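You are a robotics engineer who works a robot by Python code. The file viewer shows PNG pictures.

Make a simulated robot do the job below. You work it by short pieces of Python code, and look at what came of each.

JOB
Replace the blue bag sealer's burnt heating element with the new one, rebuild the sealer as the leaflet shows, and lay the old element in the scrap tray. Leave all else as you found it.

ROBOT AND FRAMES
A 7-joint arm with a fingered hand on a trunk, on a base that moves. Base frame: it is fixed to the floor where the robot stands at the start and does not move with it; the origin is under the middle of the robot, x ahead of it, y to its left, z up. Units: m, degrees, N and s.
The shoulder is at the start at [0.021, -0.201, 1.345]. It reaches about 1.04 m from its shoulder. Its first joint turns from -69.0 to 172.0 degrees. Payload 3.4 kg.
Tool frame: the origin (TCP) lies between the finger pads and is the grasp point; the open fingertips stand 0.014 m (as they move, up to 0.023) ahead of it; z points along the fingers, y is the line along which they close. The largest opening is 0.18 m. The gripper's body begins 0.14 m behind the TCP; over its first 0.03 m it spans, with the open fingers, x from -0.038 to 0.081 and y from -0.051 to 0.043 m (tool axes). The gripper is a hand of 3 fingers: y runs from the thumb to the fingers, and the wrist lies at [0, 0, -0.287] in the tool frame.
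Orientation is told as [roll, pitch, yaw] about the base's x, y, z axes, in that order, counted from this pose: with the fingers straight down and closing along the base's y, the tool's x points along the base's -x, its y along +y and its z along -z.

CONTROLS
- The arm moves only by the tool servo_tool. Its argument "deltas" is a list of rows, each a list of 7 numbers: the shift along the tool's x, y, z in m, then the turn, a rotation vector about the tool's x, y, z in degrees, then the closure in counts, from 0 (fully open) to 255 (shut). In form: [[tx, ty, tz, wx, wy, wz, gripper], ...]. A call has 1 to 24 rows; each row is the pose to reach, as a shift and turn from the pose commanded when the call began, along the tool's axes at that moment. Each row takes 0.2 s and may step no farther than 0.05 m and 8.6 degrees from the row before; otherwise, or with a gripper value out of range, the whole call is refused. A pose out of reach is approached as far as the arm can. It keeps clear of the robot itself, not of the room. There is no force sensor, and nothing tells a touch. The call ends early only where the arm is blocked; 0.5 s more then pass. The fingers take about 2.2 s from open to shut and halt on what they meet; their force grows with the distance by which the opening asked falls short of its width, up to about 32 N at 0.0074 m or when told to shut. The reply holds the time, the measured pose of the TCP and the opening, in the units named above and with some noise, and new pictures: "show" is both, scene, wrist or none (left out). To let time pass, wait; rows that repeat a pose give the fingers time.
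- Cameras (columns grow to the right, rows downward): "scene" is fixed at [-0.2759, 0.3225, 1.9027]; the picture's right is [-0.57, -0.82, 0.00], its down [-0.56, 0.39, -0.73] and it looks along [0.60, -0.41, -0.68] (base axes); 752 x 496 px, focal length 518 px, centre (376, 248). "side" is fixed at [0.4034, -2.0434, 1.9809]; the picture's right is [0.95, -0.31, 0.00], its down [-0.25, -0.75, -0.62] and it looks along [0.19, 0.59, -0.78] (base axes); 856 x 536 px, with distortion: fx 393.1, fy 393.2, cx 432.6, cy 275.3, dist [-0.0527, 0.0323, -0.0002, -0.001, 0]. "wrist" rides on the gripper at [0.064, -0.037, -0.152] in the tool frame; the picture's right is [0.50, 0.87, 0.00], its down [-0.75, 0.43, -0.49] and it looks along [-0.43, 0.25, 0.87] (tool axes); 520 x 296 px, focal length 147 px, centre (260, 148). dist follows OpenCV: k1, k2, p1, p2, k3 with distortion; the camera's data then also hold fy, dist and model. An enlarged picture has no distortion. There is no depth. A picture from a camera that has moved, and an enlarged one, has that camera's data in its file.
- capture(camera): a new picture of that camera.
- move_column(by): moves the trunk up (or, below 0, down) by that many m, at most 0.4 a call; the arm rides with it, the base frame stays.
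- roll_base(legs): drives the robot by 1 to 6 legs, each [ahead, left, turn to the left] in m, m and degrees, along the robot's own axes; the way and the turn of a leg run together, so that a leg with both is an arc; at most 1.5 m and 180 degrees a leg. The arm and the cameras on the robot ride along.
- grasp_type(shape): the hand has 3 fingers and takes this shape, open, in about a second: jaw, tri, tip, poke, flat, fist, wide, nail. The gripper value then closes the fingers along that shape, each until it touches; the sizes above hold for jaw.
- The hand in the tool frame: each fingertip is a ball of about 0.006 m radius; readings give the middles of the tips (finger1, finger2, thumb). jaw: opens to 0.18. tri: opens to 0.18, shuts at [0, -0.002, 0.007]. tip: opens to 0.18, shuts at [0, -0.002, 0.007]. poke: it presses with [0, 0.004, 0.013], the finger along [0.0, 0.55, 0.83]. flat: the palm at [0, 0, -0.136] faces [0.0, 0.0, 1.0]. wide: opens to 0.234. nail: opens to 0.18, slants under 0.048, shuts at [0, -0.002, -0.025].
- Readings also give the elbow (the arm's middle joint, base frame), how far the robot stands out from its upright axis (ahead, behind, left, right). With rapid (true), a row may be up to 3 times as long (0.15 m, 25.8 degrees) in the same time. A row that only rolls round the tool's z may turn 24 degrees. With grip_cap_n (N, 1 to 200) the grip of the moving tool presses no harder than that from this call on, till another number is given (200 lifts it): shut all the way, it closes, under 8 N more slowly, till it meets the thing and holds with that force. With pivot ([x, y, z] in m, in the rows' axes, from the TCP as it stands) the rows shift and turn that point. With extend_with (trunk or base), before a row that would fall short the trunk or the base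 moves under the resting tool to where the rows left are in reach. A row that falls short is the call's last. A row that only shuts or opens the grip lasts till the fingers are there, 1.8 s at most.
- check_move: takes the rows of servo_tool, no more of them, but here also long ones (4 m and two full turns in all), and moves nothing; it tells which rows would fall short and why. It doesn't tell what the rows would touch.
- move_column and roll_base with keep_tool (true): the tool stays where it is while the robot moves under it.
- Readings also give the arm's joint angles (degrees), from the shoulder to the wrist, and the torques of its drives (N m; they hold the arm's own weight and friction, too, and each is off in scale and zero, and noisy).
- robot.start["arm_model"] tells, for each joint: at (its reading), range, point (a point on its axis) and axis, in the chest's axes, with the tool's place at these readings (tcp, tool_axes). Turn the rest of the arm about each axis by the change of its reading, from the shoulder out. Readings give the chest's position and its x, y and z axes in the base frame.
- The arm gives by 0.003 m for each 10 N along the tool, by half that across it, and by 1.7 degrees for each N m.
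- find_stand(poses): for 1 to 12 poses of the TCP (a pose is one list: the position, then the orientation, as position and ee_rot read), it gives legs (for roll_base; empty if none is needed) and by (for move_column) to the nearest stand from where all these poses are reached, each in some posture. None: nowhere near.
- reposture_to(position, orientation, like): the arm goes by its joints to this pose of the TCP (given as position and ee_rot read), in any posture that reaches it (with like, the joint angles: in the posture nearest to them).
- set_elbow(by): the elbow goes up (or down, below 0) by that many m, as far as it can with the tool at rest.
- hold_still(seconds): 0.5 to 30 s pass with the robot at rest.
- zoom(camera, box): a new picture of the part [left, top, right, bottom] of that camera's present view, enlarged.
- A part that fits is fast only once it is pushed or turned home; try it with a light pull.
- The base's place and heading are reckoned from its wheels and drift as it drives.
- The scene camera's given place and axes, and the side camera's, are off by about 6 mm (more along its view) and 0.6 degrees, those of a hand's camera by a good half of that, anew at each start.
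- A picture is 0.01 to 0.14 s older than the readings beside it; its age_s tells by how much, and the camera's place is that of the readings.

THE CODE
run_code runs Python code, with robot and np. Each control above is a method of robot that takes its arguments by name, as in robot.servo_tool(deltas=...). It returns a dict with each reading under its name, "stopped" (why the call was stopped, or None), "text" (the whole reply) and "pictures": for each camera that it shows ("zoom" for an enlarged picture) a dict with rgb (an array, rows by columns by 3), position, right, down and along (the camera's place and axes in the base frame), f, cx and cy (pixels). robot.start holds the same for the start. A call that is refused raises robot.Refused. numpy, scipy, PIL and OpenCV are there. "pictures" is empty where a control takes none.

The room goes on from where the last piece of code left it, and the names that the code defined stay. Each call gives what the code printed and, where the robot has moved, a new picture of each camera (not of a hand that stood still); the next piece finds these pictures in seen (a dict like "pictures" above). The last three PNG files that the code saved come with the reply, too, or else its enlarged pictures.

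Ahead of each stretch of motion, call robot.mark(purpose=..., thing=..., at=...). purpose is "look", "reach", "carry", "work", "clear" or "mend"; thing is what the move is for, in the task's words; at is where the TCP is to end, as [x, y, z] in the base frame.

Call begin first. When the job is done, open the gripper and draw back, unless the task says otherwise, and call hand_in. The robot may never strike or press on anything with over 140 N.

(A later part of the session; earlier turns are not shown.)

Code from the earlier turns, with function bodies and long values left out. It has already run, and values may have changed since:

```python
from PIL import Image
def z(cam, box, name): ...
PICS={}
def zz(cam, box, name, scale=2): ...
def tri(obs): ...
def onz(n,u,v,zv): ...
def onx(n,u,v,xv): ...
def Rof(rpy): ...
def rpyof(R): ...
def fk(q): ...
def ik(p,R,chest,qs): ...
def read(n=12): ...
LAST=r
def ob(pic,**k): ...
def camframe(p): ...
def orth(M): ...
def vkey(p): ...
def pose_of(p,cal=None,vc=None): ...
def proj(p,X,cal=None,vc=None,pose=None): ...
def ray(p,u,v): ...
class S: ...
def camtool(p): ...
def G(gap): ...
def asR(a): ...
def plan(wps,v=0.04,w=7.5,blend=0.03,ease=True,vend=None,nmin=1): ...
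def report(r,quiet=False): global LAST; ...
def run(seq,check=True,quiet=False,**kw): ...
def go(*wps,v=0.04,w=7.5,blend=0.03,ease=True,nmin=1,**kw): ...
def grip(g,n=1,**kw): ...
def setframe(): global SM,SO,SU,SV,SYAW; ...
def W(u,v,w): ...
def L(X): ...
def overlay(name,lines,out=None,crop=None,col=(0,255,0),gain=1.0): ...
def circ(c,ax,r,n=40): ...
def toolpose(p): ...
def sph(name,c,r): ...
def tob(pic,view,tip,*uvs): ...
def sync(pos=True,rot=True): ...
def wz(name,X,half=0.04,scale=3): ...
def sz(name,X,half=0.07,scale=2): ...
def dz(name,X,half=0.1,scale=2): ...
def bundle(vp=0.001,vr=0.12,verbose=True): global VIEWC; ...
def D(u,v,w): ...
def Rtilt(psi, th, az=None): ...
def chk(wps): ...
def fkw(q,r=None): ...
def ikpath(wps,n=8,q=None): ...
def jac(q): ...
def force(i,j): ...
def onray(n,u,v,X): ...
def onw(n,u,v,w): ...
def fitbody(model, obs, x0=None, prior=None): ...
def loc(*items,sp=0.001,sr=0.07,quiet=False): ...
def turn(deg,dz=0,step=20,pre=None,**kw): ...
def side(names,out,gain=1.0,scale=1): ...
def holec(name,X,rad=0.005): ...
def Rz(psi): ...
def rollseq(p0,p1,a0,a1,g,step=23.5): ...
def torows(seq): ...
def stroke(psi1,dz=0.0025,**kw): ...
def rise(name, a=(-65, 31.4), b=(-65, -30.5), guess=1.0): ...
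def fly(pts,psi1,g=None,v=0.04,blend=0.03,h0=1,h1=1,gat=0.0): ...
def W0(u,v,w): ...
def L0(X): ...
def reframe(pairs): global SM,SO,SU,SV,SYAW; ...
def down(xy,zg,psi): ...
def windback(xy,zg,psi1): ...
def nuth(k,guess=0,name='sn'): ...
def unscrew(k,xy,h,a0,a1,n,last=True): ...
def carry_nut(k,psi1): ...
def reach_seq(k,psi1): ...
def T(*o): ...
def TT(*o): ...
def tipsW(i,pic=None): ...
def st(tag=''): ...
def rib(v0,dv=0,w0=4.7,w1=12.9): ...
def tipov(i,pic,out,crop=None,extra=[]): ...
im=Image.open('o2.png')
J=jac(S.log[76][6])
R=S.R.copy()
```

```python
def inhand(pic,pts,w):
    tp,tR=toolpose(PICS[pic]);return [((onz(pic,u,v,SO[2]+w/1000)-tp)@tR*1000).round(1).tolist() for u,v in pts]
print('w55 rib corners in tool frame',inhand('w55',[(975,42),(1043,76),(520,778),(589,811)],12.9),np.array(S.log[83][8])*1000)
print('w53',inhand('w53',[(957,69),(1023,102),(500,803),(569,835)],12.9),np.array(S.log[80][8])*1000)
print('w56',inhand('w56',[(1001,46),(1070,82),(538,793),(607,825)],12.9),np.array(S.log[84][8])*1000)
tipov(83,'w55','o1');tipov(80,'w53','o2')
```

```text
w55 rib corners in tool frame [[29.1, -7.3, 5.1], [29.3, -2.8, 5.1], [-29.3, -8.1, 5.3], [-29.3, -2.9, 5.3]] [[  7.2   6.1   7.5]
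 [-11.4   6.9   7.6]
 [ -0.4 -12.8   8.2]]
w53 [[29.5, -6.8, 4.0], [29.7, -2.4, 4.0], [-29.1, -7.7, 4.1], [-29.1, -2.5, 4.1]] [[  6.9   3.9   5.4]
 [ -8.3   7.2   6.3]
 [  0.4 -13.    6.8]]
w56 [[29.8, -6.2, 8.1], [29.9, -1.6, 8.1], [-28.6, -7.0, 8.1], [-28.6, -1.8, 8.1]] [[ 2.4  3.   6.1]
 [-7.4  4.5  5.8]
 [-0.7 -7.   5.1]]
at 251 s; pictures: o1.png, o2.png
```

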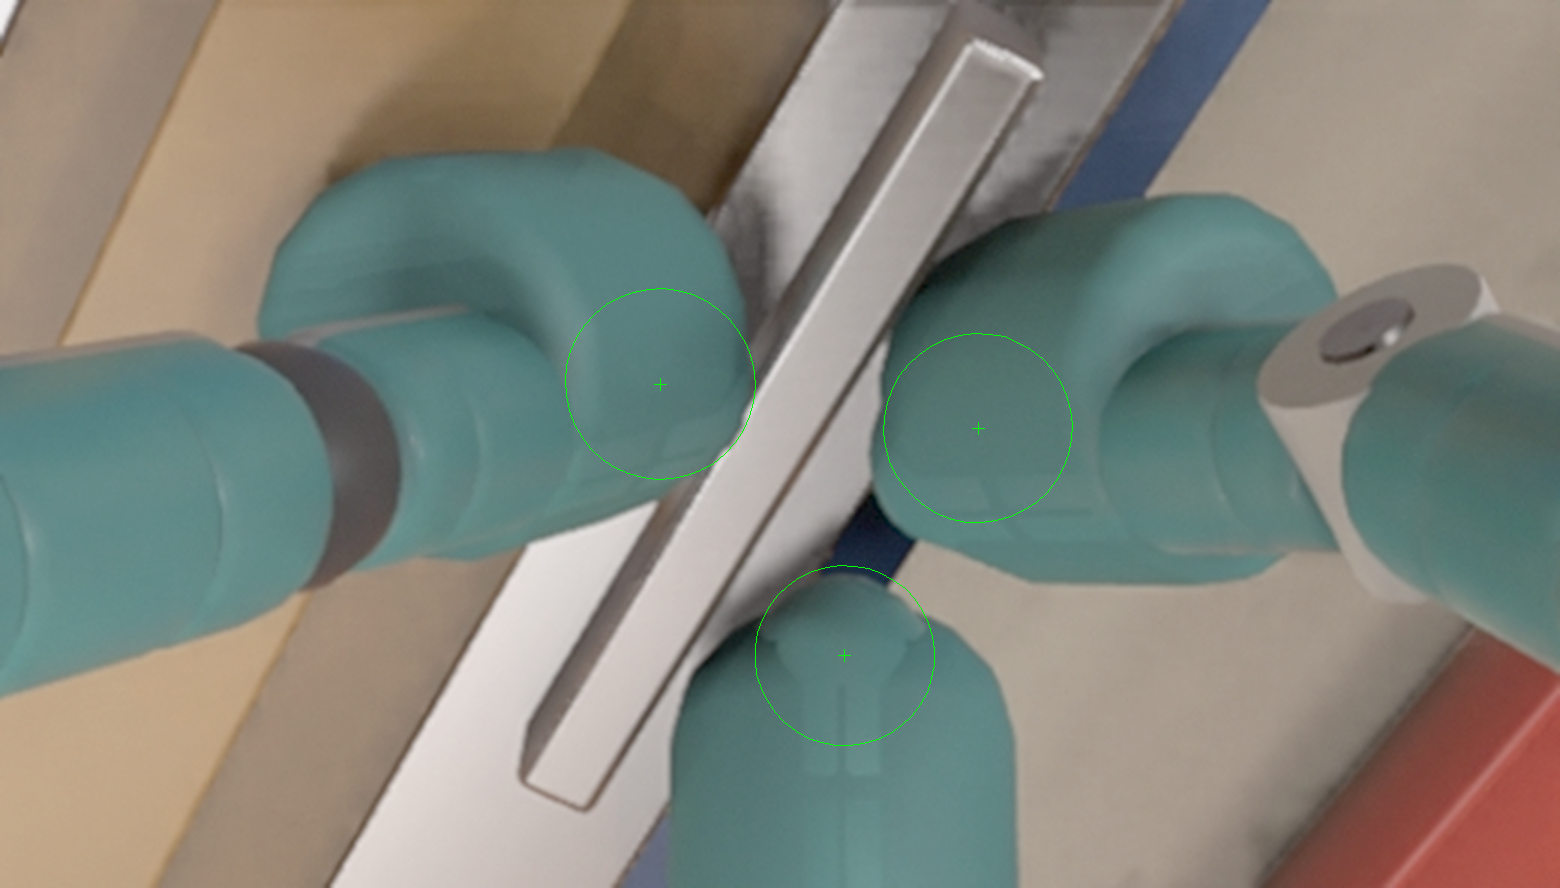

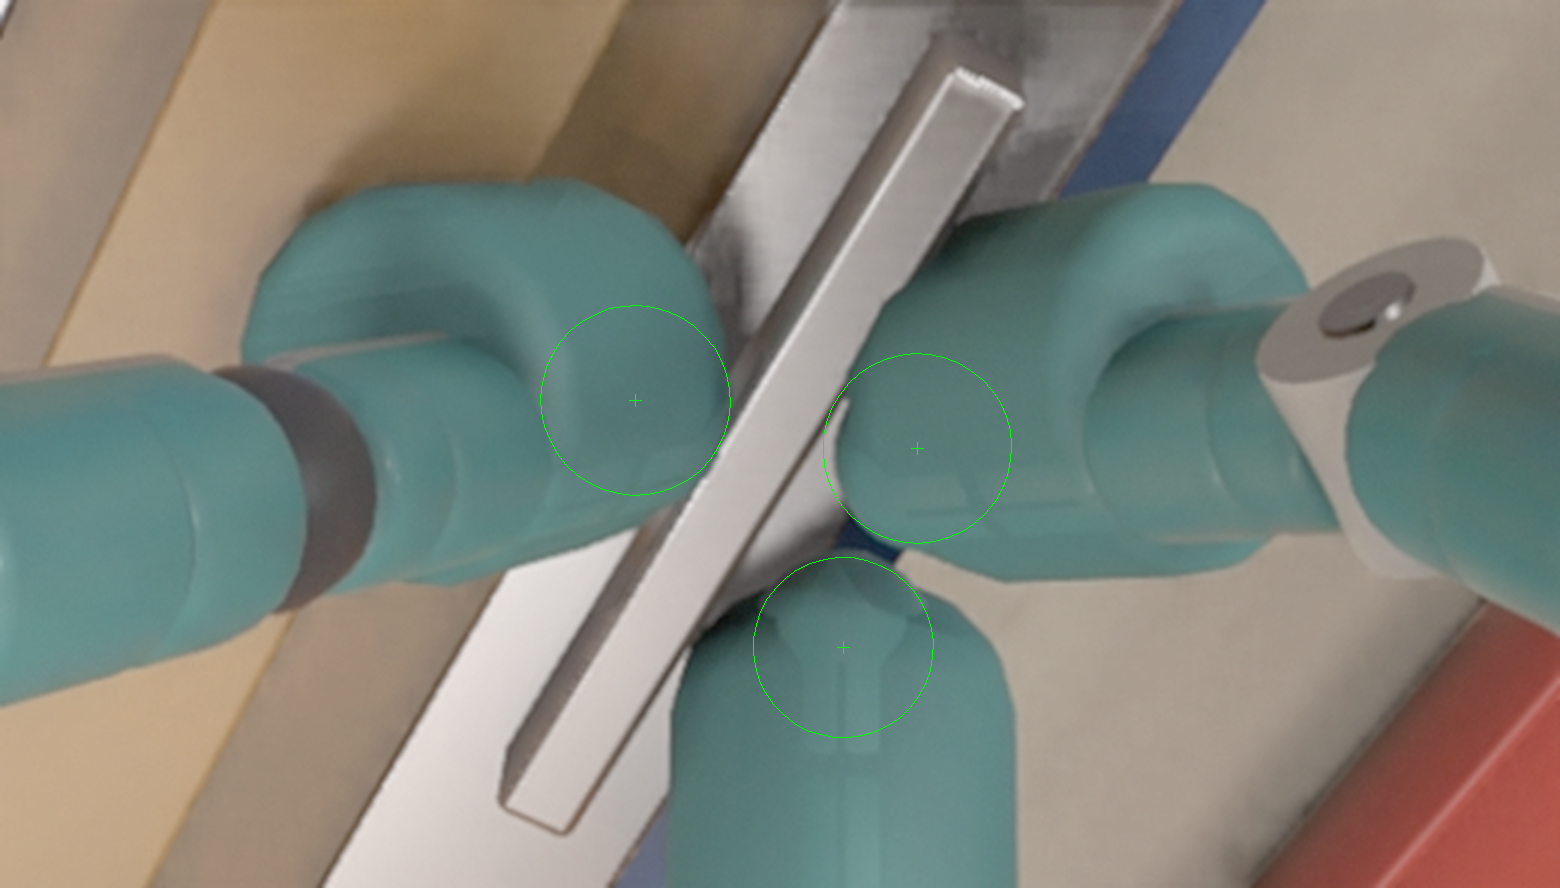

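```python
robot.mark(purpose='mend',thing='front clamp bar',at=[float(x) for x in W(0,-34.3,20.5)])
R=S.R.copy()
run([(W(0,-34.8,21.5),R,G(0.019)),(W(0,-34.3,21.5),R,G(0.019))],grip_cap_n=2);st('open')
for g in (0.014,0.0105):
    grip(G(g));st(g);print(force(69,-1)[0])
wz('w57',W(0,-31,10),0.05,3)
```

```text
t 252.2 stop None | cmd [ 0.5447 -0.2122  0.9073] [ 0.   0.  95.6] | read-cmd [-1.   0.9 -0.7] cam-cmd [-0.1 -0.7 -0.9] [0.1  0.23 0.35]
  gap 0.0196 tips [[14.7, 7.6, 7.0], [-14.0, 8.0, 7.4], [-0.8, -15.6, 7.9]] q [88.0, 74.7, -95.5, 87.5, -90.9, 81.2, 7.0] tq [14.74, 2.07, 9.65, 1.32, 0.88, 0.15, -0.03]
    open TCP [  0.7 -34.4  20.6] tipsW [[15.4, -42.0, 13.6], [-13.3, -42.6, 13.3], [-0.2, -18.9, 12.7]]
t 253.4 stop None | cmd [ 0.5447 -0.2122  0.9073] [ 0.   0.  95.6] | read-cmd [-0.7  1.  -0.3] cam-cmd [ 0.1 -0.6 -0.4] [0.11 0.19 0.35]
  gap 0.0122 tips [[10.6, 5.3, 6.2], [-11.1, 6.0, 7.1], [-1.3, -13.3, 8.3]] q [88.0, 74.7, -95.5, 87.6, -90.9, 81.2, 7.1] tq [14.19, 1.65, 9.39, 0.99, 0.94, 0.08, -0.05]
    0.014 TCP [  0.6 -34.2  21.1] tipsW [[11.2, -39.5, 14.9], [-10.5, -40.3, 14.0], [-0.8, -20.9, 12.8]]
[ 0.1 -0.6  0. ]
t 254.0 stop None | cmd [ 0.5447 -0.2122  0.9073] [ 0.   0.  95.6] | read-cmd [-0.7  1.  -0.3] cam-cmd [ 0.8  0.6 -1.7] [0.13 0.22 0.25]
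  gap 0.0107 tips [[10.6, 5.3, 6.2], [-9.7, 6.0, 6.7], [-0.1, -12.3, 7.2]] q [88.0, 74.7, -95.5, 87.6, -90.9, 81.2, 7.1] tq [14.25, 1.61, 9.32, 0.89, 0.94, 0.15, -0.08]
    0.0105 TCP [ -0.5 -33.5  19.8] tipsW [[10.1, -38.8, 13.6], [-10.2, -39.6, 13.2], [-0.6, -21.2, 12.6]]
[ 0.2 -0.7  0.2]
at 254 s; pictures: scene, wrist, side, w57.png
```

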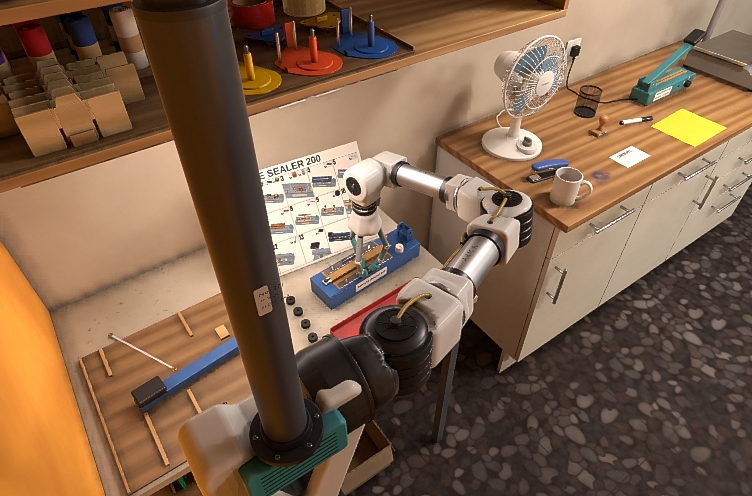

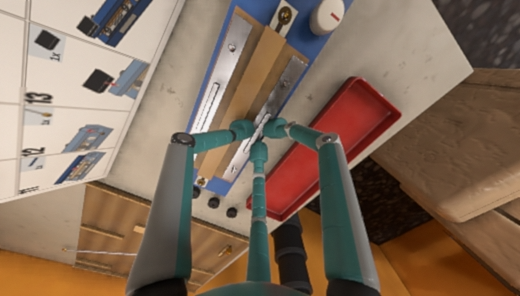

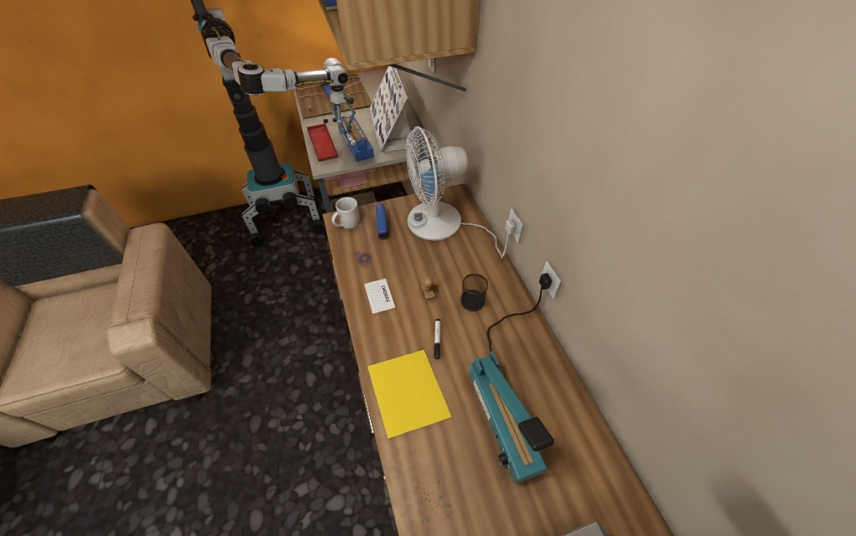

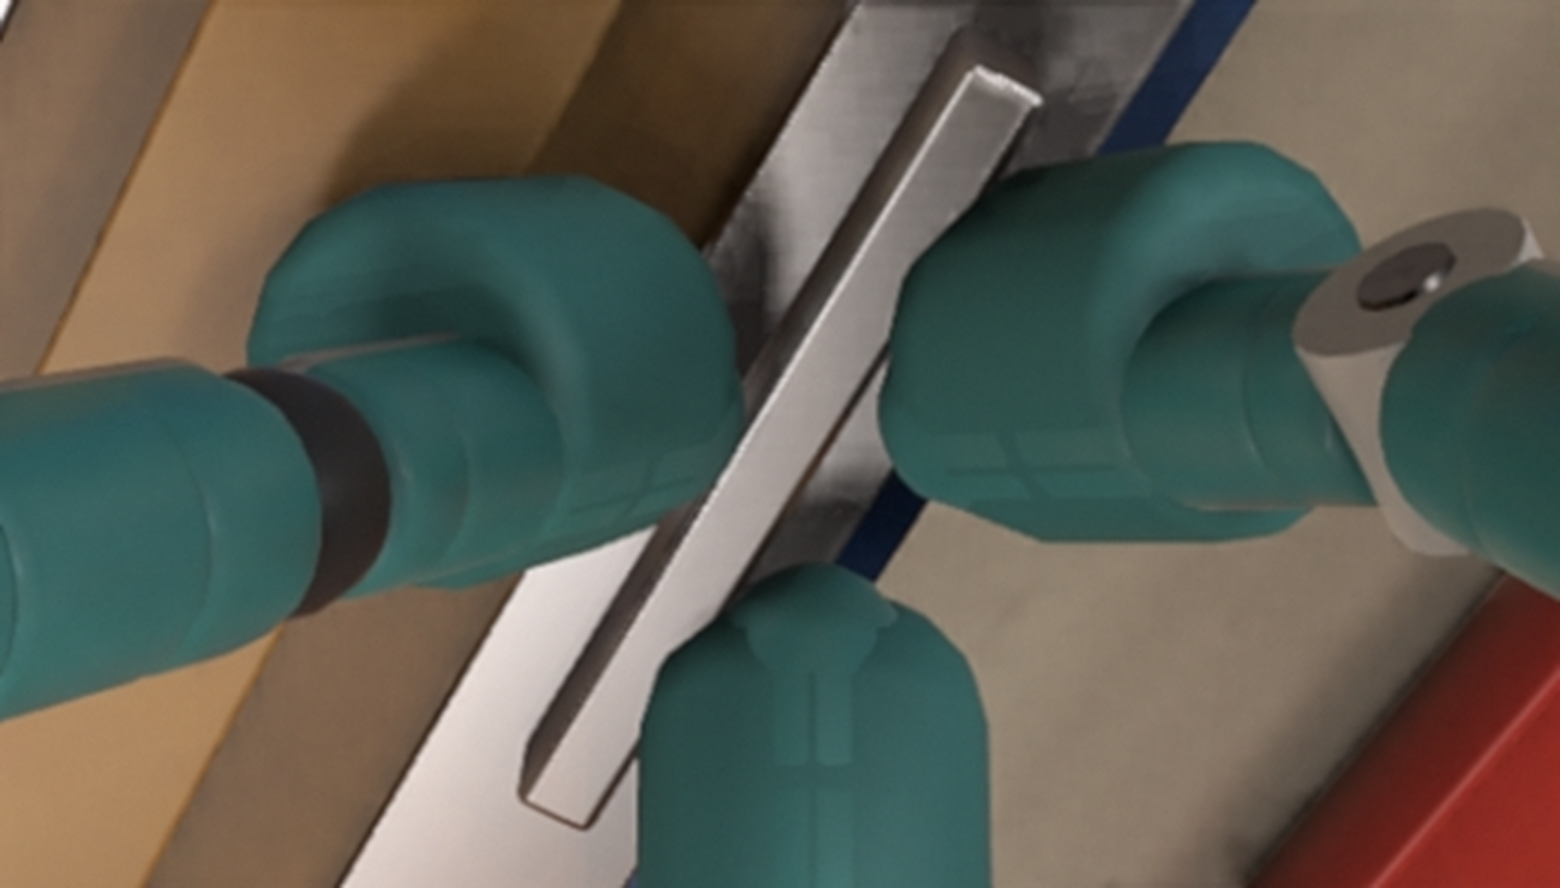

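```python
st('now')
print(S.p,S.psi,S.g,len(S.log))
```

```text
now TCP [ -0.5 -33.5  19.8] tipsW [[10.1, -38.8, 13.6], [-10.2, -39.6, 13.2], [-0.6, -21.2, 12.6]]
[ 0.5447 -0.2122  0.9073] 95.63036100825157 240 88
at 254 s; pictures: none, as the robot has not moved
```

```python
from PIL import Image
for c in ('scene','side','wrist'):
    p=robot.capture(camera=c)['pictures'][c]
    Image.fromarray(p['rgb']).resize((p['rgb'].shape[1]*2,p['rgb'].shape[0]*2),Image.LANCZOS).save(f'now_{c}.png')
print(LAST['text'] if isinstance(LAST,dict) else LAST)
```

```text
time_s: 254.0
position: [0.544, -0.2112, 0.907]
ee_rot: [0.1, 0.0, 95.8]
finger_gap: 0.0107
shape: jaw
fingertips: [[0.0106, 0.0053, 0.0062], [-0.0097, 0.006, 0.0067], [-0.0001, -0.0123, 0.0072]]
joint angles: [88.0, 74.7, -95.5, 87.6, -90.9, 81.2, 7.1]
joint torques: [14.25, 1.61, 9.32, 0.89, 0.94, 0.15, -0.08]
elbow: [0.2085, -0.3183, 1.2518]
joints allow a turn about the tool's z of: [160.0, -170.0]
trunk travel left (down, up): [-0.373, 0.17]
robot x, y, heading: [0.0474, 0.2514, 0.1]
stands out: [0.564, 0.274, 0.261, 0.635]
chest position: [0.0598, 0.2403, 1.2648]
chest axes: [[0.9996, 0.001, -0.0281], [-0.0009, 1.0, 0.0061], [0.0281, -0.006, 0.9996]]
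at 254 s; pictures: now_scene.png, now_side.png, now_wrist.png
```

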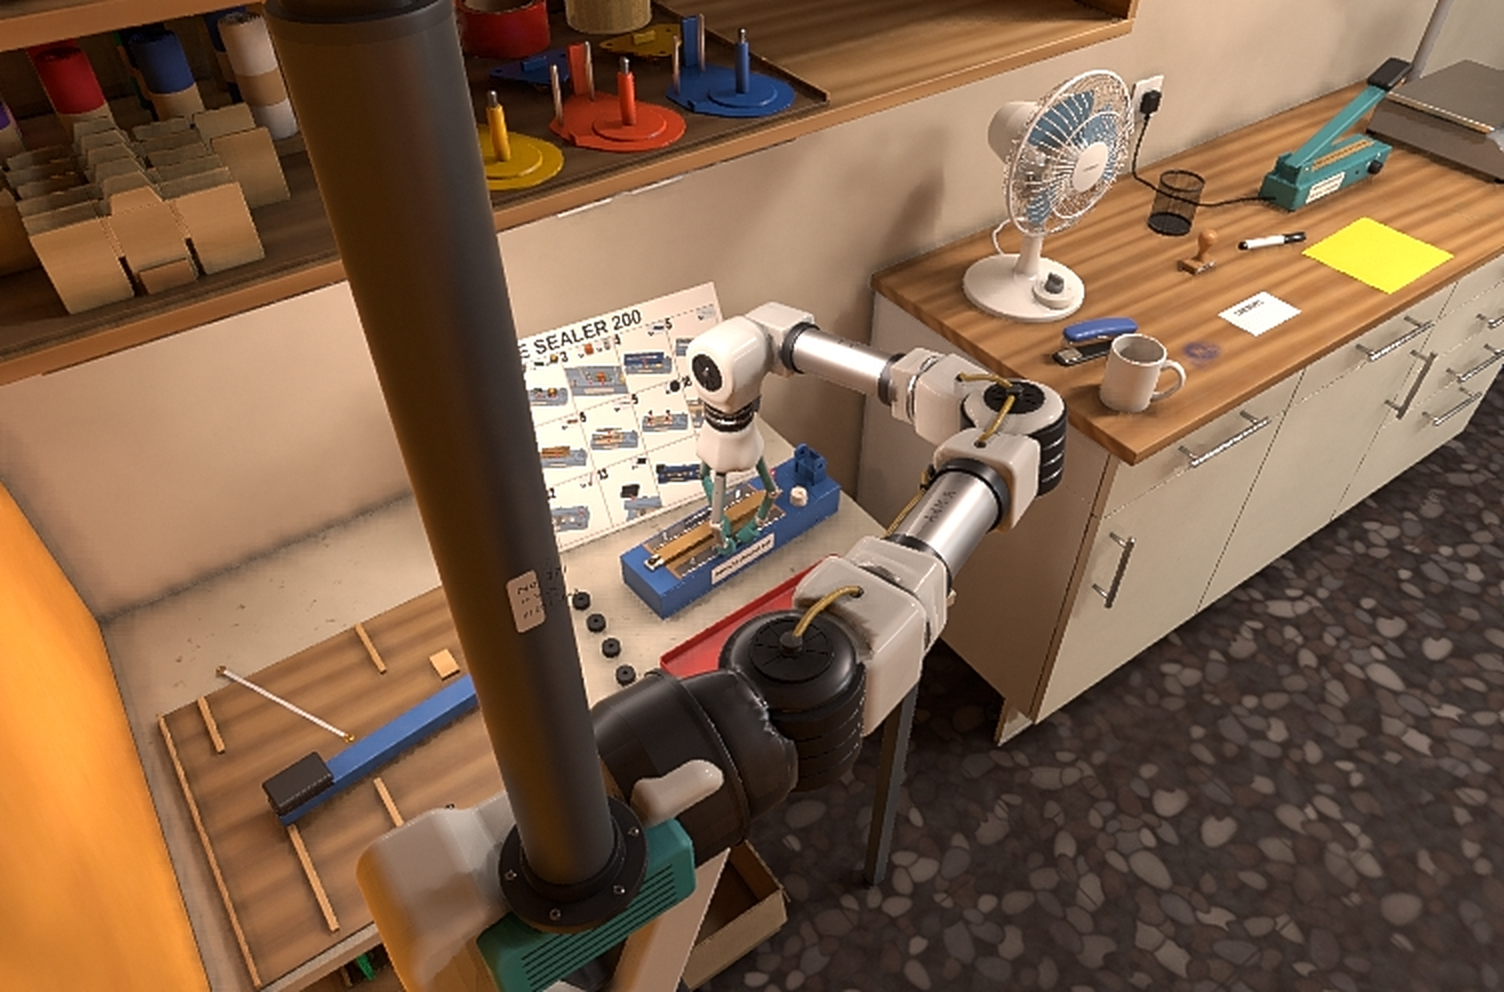

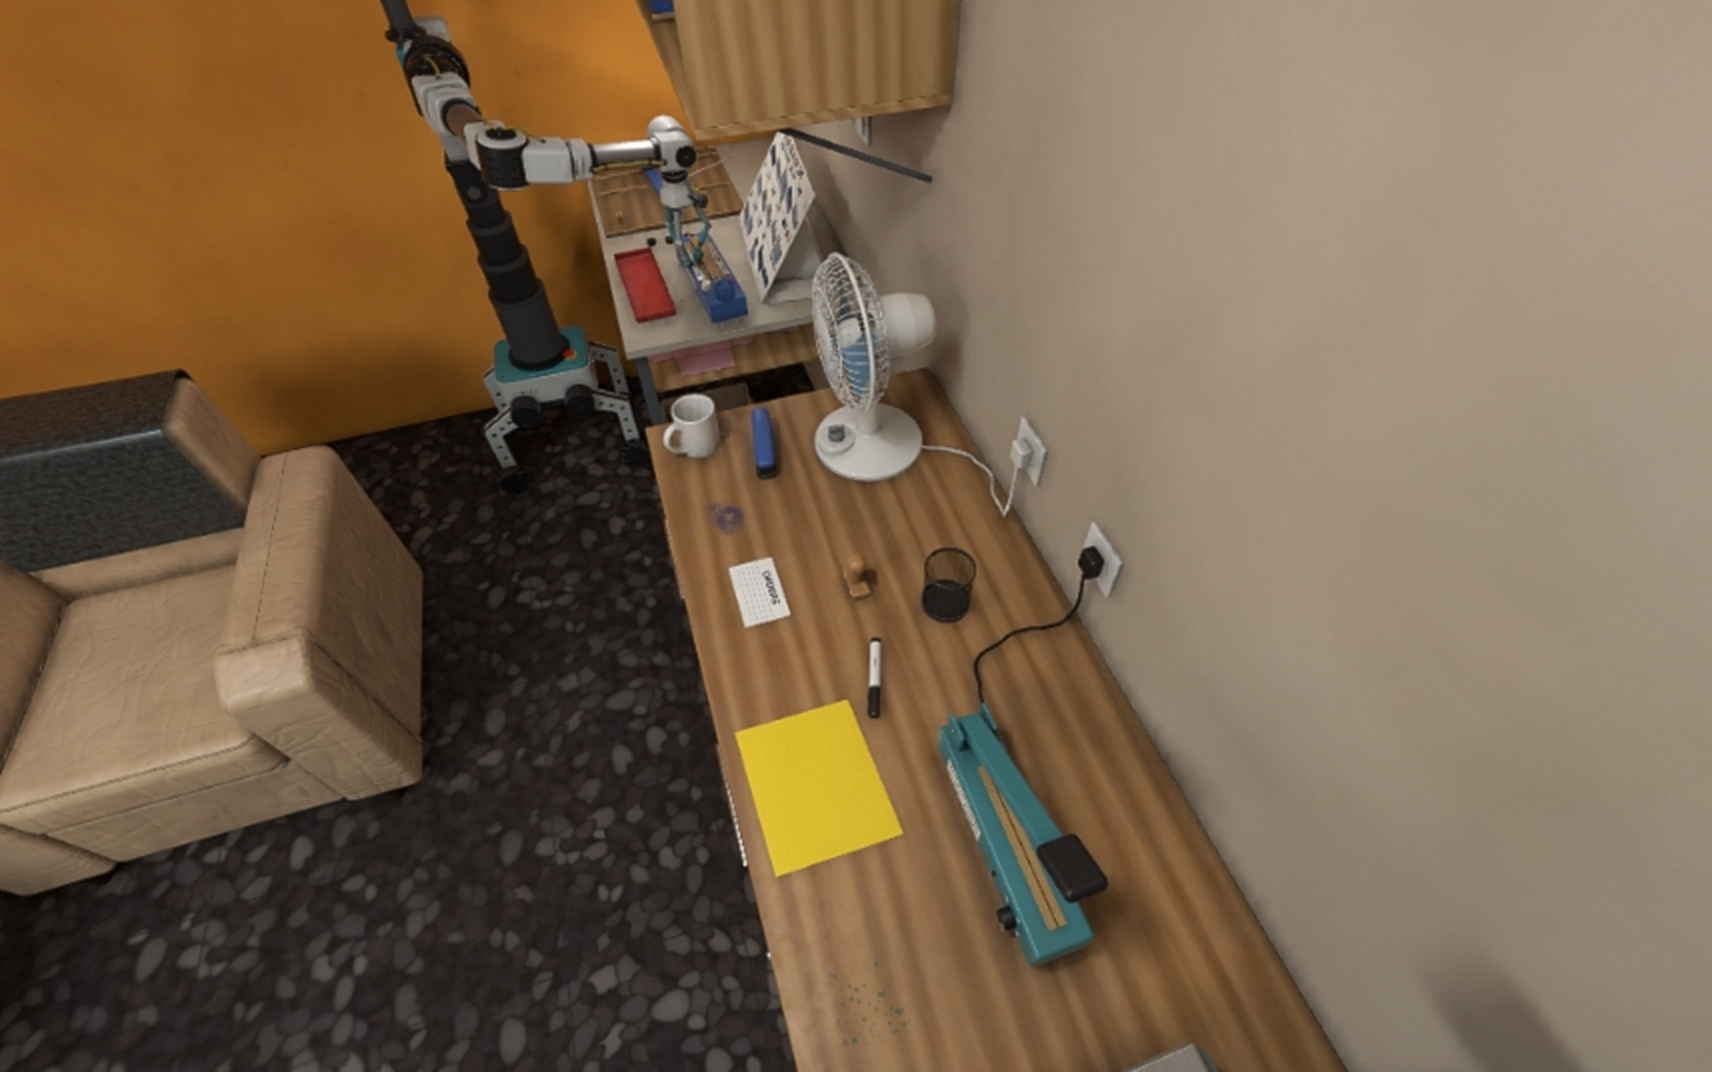

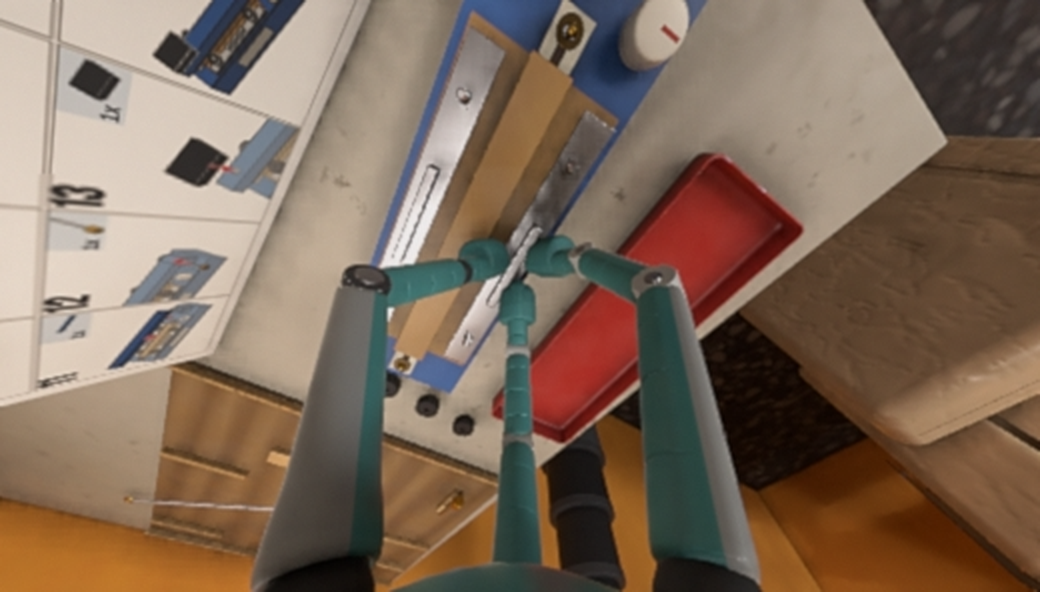

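```python
robot.mark(purpose='reach',thing='front clamp bar',at=[float(x) for x in W(0,-34.3,20.7)])
run([(W(0,-34.3,20.7),S.R.copy(),G(0.007))]*2,check=False,grip_cap_n=3)
st('squeeze');print(force(69,-1))
wz('w1',W(0,-31,10),0.05,3);sz('s1',W(0,-31,10),0.06,2)
print(tipov(-1,'w1','w1o'))
```

```text
t 255.1 stop None | cmd [ 0.5447 -0.2122  0.9065] [ 0.   0.  95.6] | read-cmd [-0.1  0.9 -0.1] cam-cmd [ 0.2 -0.6  0.5] [-0.02  0.08  0.23]
  gap 0.0102 tips [[4.6, 2.3, 5.6], [-5.0, 3.1, 5.6], [0.2, -8.2, 6.5]] q [88.1, 74.8, -95.4, 87.6, -90.8, 81.3, 7.1] tq [10.62, 1.8, 6.52, 1.27, 0.51, 0.1, -0.06]
    squeeze TCP [  0.6 -34.2  21.2] tipsW [[5.2, -36.5, 15.6], [-4.4, -37.3, 15.6], [0.8, -26.0, 14.7]]
(array([-0.2, -0.8, -7.4]), array([ 0.06, -0.15,  0.  ,  0.06, -0.04,  0.02,  0.01]))
[[4.3, -35.5, 16.7], [-5.3, -36.3, 16.7], [-0.2, -25.0, 15.8]]
at 255 s; pictures: scene, wrist, side, w1.png, s1.png, w1o.png
```

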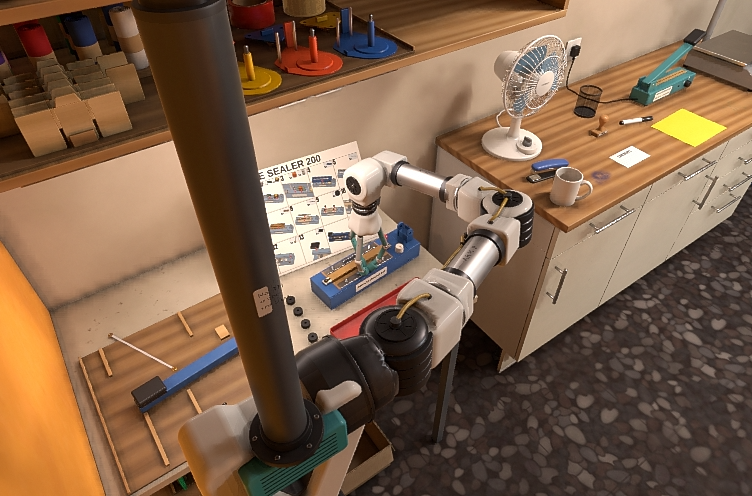

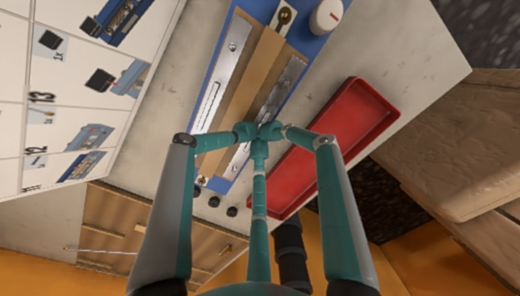

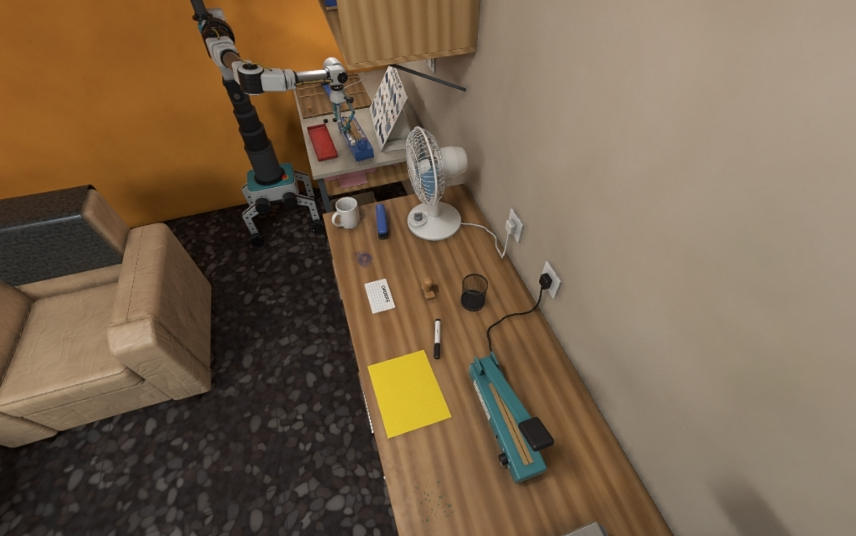

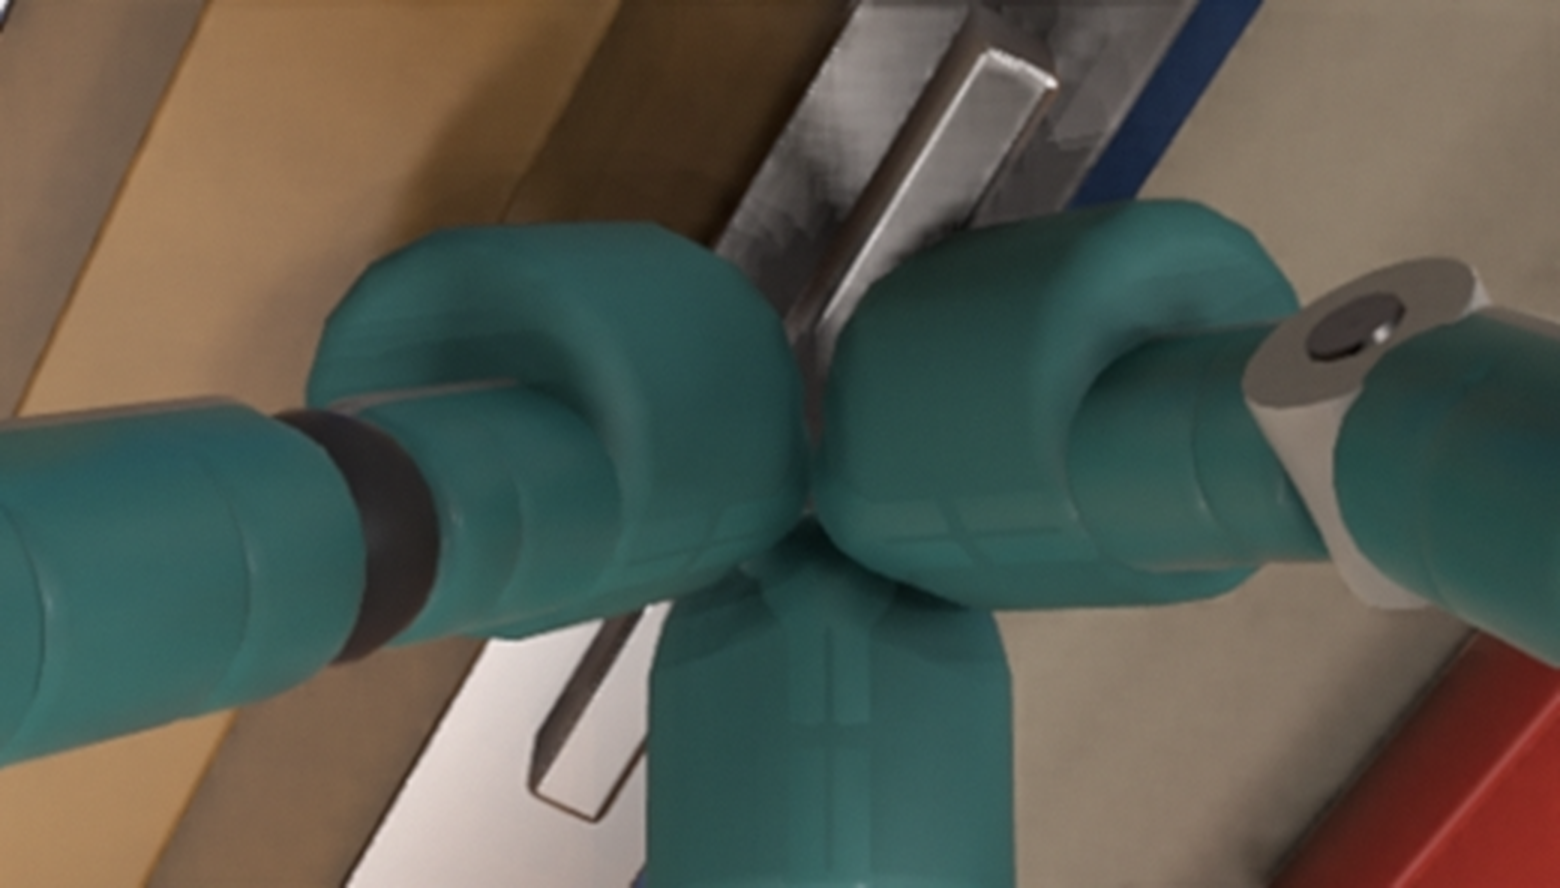

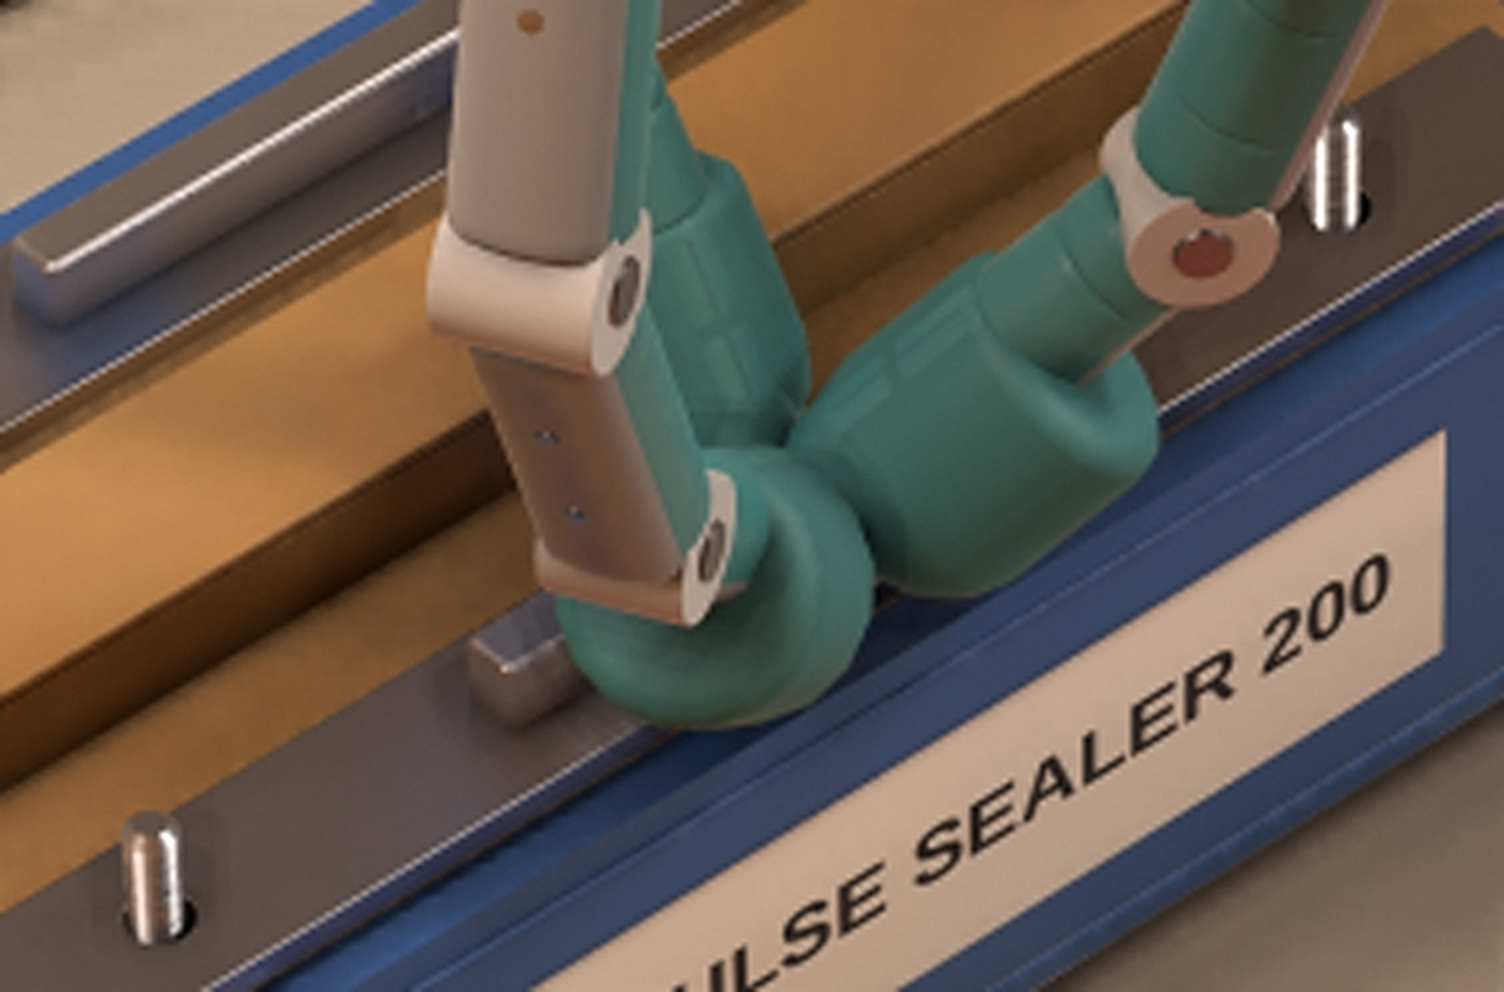

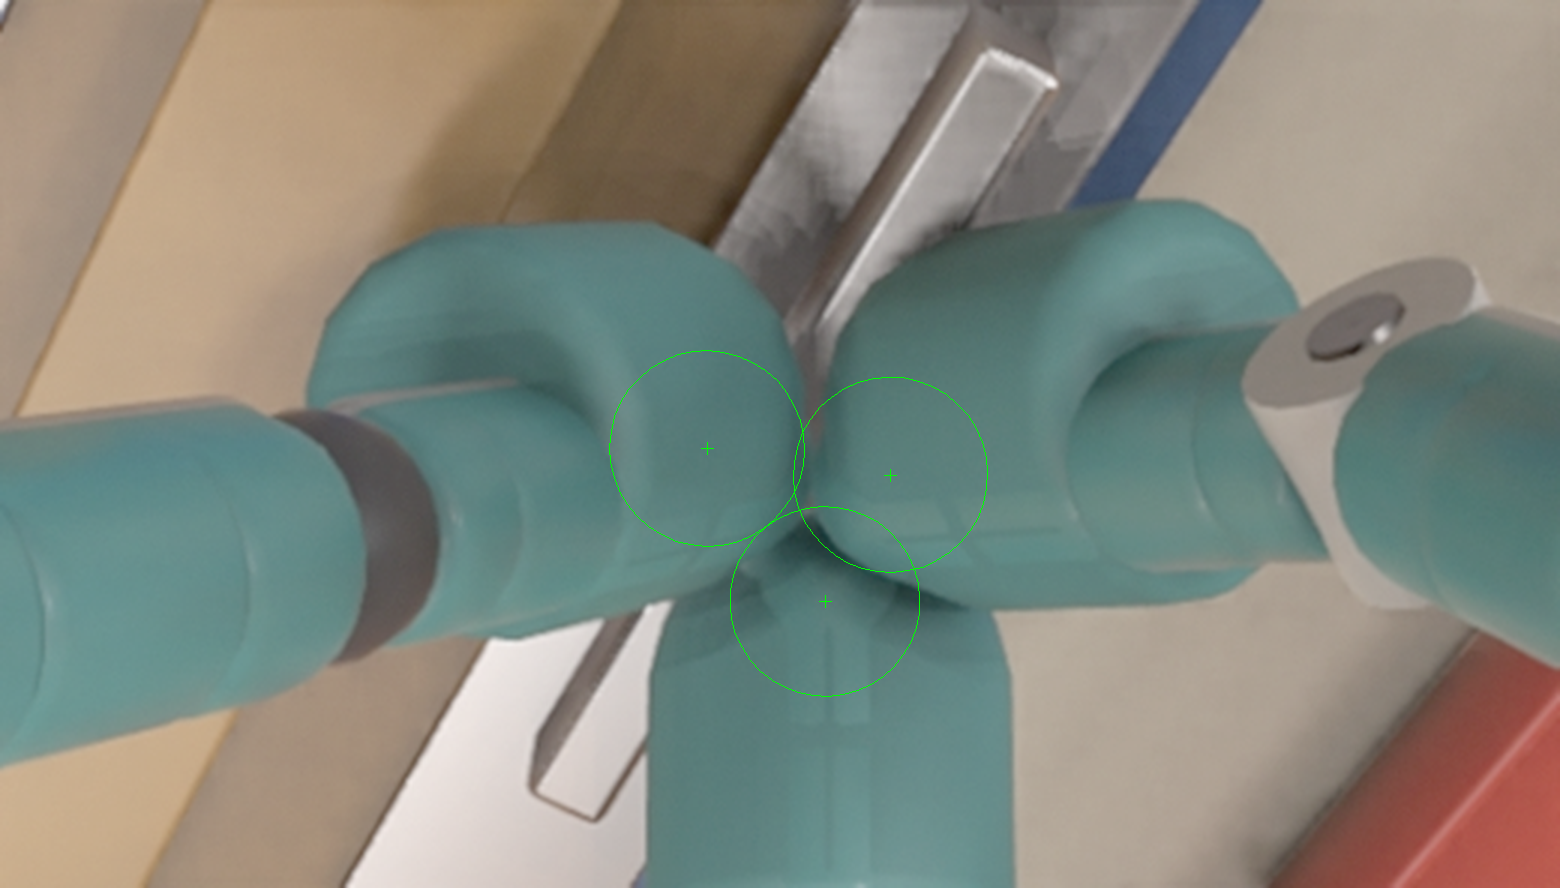

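```python
for i in range(62,len(S.log)):
    e=S.log[i]
    print(i,'cmd',L(e[0]).round(1),'psi',round(float(rpyof(e[1])[2]),1),'read',L(e[2]).round(1),'cam',L(e[4]).round(1),'tips',(np.array(e[8])*1000).round(1).tolist(),'F',force(69,i)[0])
print(robot.start['text'][:1500])
print([k for k in PICS][-40:])
```

```text
62 cmd [65.3 30.6 25. ] psi -48.0 read [62.1 33.5 26.7] cam [65.1 32.7 25.5] tips [[12.8, 8.6, 5.6], [-12.8, 8.4, 5.3], [0.6, -15.1, 5.7]] F [ 1.5 -1.5  0. ]
63 cmd [65.3 30.6 25.8] psi -106.0 read [63.4 32.7 26.4] cam [65.3 33.8 28.2] tips [[12.8, 8.6, 5.6], [-13.3, 7.9, 6.2], [0.6, -15.1, 5.7]] F [ 0.5 -4.6  0.6]
64 cmd [65.3 30.6 24.9] psi -48.0 read [63.6 31.7 26. ] cam [64.9 30.8 26.1] tips [[12.9, 6.9, 5.1], [-13.2, 8.4, 5.2], [0.2, -15.1, 5.1]] F [ 0.9 -1.6  1.1]
65 cmd [65.3 30.6 27.9] psi -106.0 read [62.6 31.5 25.8] cam [64.1 29.2 26.6] tips [[13.7, 6.9, 5.4], [-14.6, 8.3, 5.4], [0.2, -15.1, 5.1]] F [ 1.4 -2.3  3. ]
66 cmd [65.3 30.6 31.4] psi -106.0 read [63.2 30.7 31. ] cam [65.  31.8 30.8] tips [[12.8, 7.2, 5.8], [-15.3, 7.8, 5.5], [0.2, -15.1, 5.1]] F [ 2.9 -2.9  5.5]
67 cmd [-221.6  -88.5  -35.5] psi 150.0 read [-224.   -87.5  -35.8] cam [-220.8  -90.2  -36.9] tips [[13.1, 6.6, 5.1], [-14.4, 9.4, 5.6], [0.2, -15.1, 5.1]] F [ 0.1 -0.7  0.3]
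68 cmd [-221.6  -88.5  -35.5] psi 150.0 read [-224.   -87.6  -35.9] cam [-220.8  -90.2  -37.1] tips [[21.3, 12.7, 6.7], [-21.4, 12.3, 7.4], [-0.5, -23.8, 6.9]] F [ 0.4 -0.9  1.5]
69 cmd [  0.  -34.5  18.4] psi 95.6 read [ -1.6 -34.5  18.1] cam [ -0.4 -34.3  18.2] tips [[14.3, 7.9, 7.0], [-13.7, 8.1, 6.7], [0.3, -15.3, 6.6]] F [0. 0. 0.]
70 cmd [  0.  -34.6  17.4] psi 95.6 read [ -1.9 -32.6  21.1] cam [ -1.1 -34.1  21.4] tips [[3.4, 2.6, 3.7], [-3.7, 3.5, 5.1], [0.2, -6.2, 3.9]] F [-0.6 -1.7 -9.4]
71 cmd [  0.  -34.5  62. ] psi 95.6 read [ -2.1 -34.   61.8] cam [  0.5 -33.5  61. ] tips [[23.7, 12.2, 6.7], [-23.5, 12.8, 7.5], [-0.6, -27.0, 6.7]] F [-0.5 -0.2  0.5]
72 cmd [  0.  -34.5  62. ] psi 95.6 read [ -2.2 -33.9  61.9] cam [  0.3 -33.4  61.1] tips [[83.7, 47.7, 8.3], [-82.6, 47.6, 8.6], [-0.1, -96.3, 7.8]] F [-0.3 -0.  -0.5]
73 cmd [  0.  -34.5  50. ] psi 95.6 read [ -2.1 -33.9  48.8] cam [  0.7 -33.9  49.8] tips [[14.8, 8.2, -25.0], [-15.3, 9.2, -24.2], [-0.5, -16.4, -25.1]] F [-0.3 -0.1 -0.6]
74 cmd [  0.  -34.5  50. ] psi 95.6 read [ -2.1 -33.9  48.9] cam [  0.7 -33.9  49.9] tips [[82.1, 48.6, 7.8], [-82.4, 48.3, 7.8], [-0.3, -90.9, 7.3]] F [-0.1 -0.3  0.3]
75 cmd [  0.  -35.6  16.9] psi 95.6 read [ -2.1 -34.4  17.7] cam [  0.2 -34.6  17. ] tips [[14.8, 6.9, 6.7], [-15.1, 8.0, 7.4], [0.1, -16.2, 6.1]] F [ 0.2 -0.2 -1.3]
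76 cmd [  0.  -35.6  16.9] psi 95.6 read [ -3.8 -34.6  16.9] cam [ -0.6 -34.8  18.3] tips [[4.8, 4.3, 6.1], [-5.7, 3.5, 6.0], [0.4, -8.4, 6.4]] F [-0.1 -2.6 -9.3]
77 cmd [  0.  -35.6  23.9] psi 95.6 read [ -1.6 -34.9  23.4] cam [  0.1 -35.   23.5] tips [[7.6, 3.8, 6.9], [-8.0, 3.6, 7.6], [-0.6, -9.1, 6.8]] F [ 0.6 -1.8 -2.1]
78 cmd [ -0.  -34.7  18. ] psi 95.6 read [ -2.5 -34.9  19.5] cam [ -0.4 -35.7  18.5] tips [[14.5, 8.1, 7.2], [-14.0, 7.9, 7.0], [-0.1, -16.3, 6.9]] F [-0.5  0.8 -5. ]
79 cmd [ -0.  -34.7  18. ] psi 95.6 read [ -2.1 -34.2  16.9] cam [ -1.9 -33.8  16.9] tips [[8.8, 5.5, 4.8], [-8.9, 7.3, 7.6], [0.4, -13.0, 6.8]] F [ 0.1 -0.4 -1.9]
80 cmd [ -0.  -34.7  18. ] psi 95.6 read [ -1.9 -34.   16.9] cam [ -1.7 -33.6  17. ] tips [[6.9, 3.9, 5.4], [-8.3, 7.2, 6.3], [0.4, -13.0, 6.8]] F [-0.1 -0.5 -3.1]
81 cmd [ -0.  -34.7  24. ] psi 95.6 read [ -1.8 -34.9  22.3] cam [  0.4 -34.9  21.7] tips [[8.2, 5.5, 5.3], [-8.8, 4.7, 6.1], [-0.4, -10.9, 6.8]] F [-0.  -0.9 -1.6]
82 cmd [  0.  -35.3  19. ] psi 95.6 read [ -0.7 -34.7  16.7] cam [  0.4 -35.4  18.6] tips [[13.4, 8.5, 7.8], [-12.4, 8.1, 6.5], [0.8, -15.6, 7.1]] F [ 0.3 -0.4  0.7]
83 cmd [  0.  -35.3  19. ] psi 95.6 read [ -1.8 -34.7  19.2] cam [  0.8 -34.   18.2] tips [[7.2, 6.1, 7.5], [-11.4, 6.9, 7.6], [-0.4, -12.8, 8.2]] F [-0.  -0.3 -1.1]
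84 cmd [  0.  -35.3  16.5] psi 95.6 read [ -1.6 -34.   21.2] cam [ -0.2 -34.6  21. ] tips [[2.4, 3.0, 6.1], [-7.4, 4.5, 5.8], [-0.7, -7.0, 5.1]] F [ -0.3   0.2 -10.8]
85 cmd [  0.  -34.3  21.5] psi 95.6 read [ -1.  -35.2  20.8] cam [  0.7 -34.4  20.6] tips [[14.7, 7.6, 7.0], [-14.0, 8.0, 7.4], [-0.8, -15.6, 7.9]] F [ 0.3 -0.9  1.1]
86 cmd [  0.  -34.3  21.5] psi 95.6 read [ -1.1 -34.9  21.2] cam [  0.6 -34.2  21.1] tips [[10.6, 5.3, 6.2], [-11.1, 6.0, 7.1], [-1.3, -13.3, 8.3]] F [ 0.1 -0.6  0. ]
87 cmd [  0.  -34.3  21.5] psi 95.6 read [ -1.1 -34.9  21.2] cam [ -0.5 -33.5  19.8] tips [[10.6, 5.3, 6.2], [-9.7, 6.0, 6.7], [-0.1, -12.3, 7.2]] F [ 0.2 -0.7  0.2]
88 cmd [  0.  -34.3  20.7] psi 95.6 read [ -0.9 -34.3  20.6] cam [  0.6 -34.2  21.2] tips [[4.6, 2.3, 5.6], [-5.0, 3.1, 5.6], [0.2, -8.2, 6.5]] F [-0.2 -0.8 -7.4]
time_s: 0.0
position: [0.4133, -0.4819, 1.0929]
ee_rot: [0.1, 0.0, -0.1]
finger_gap: 0.1798
shape: jaw
fingertips: [[0.083, 0.0482, 0.0071], [-0.0834, 0.0475, 0.0063], [-0.0007, -0.0961, 0.007]]
joint angles: [45.6, 85.1, -36.3, 99.4, -92.3, 99.6, 102.3]
joint torques: [10.21, 14.08, 9.37, 1.25, 0.96, 0.09, -0.05]
elbow: [0.0777, -0.5834, 1.3265]
trunk travel left (down, up): [-0.451, 0.092]
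robot x, y, heading: [-0.0008, -0.0026, -0.1]
stands out: [0.506, 0.256, 0.238, 0.656]
chest position: [0.0034, -0.0091, 1.3446]
chest axes: [[1.0, 0.0, -0.0063], [0.0, 1.0, 0.0063], [0.0063, -0.0063, 1.0]]
['w41', 'w42', 's43', 'w43', 's43b', 'w44', 'd44', 's45', 'd45', 'w45', 's46a', 's46b', 'd46', 'w47', 's47', 'd47', 'w48', 's48', 'd48', 'w49', 's49', 'd49', 'w50', 'w51', 's51', 'd51', 'w52', 's52', 'd52', 'w53', 'd53', 'w54', 's54', 'd54', 'w55', 'w56', 'd56', 'w57', 'w1', 's1']
at 255 s; pictures: none, as the robot has not moved
```

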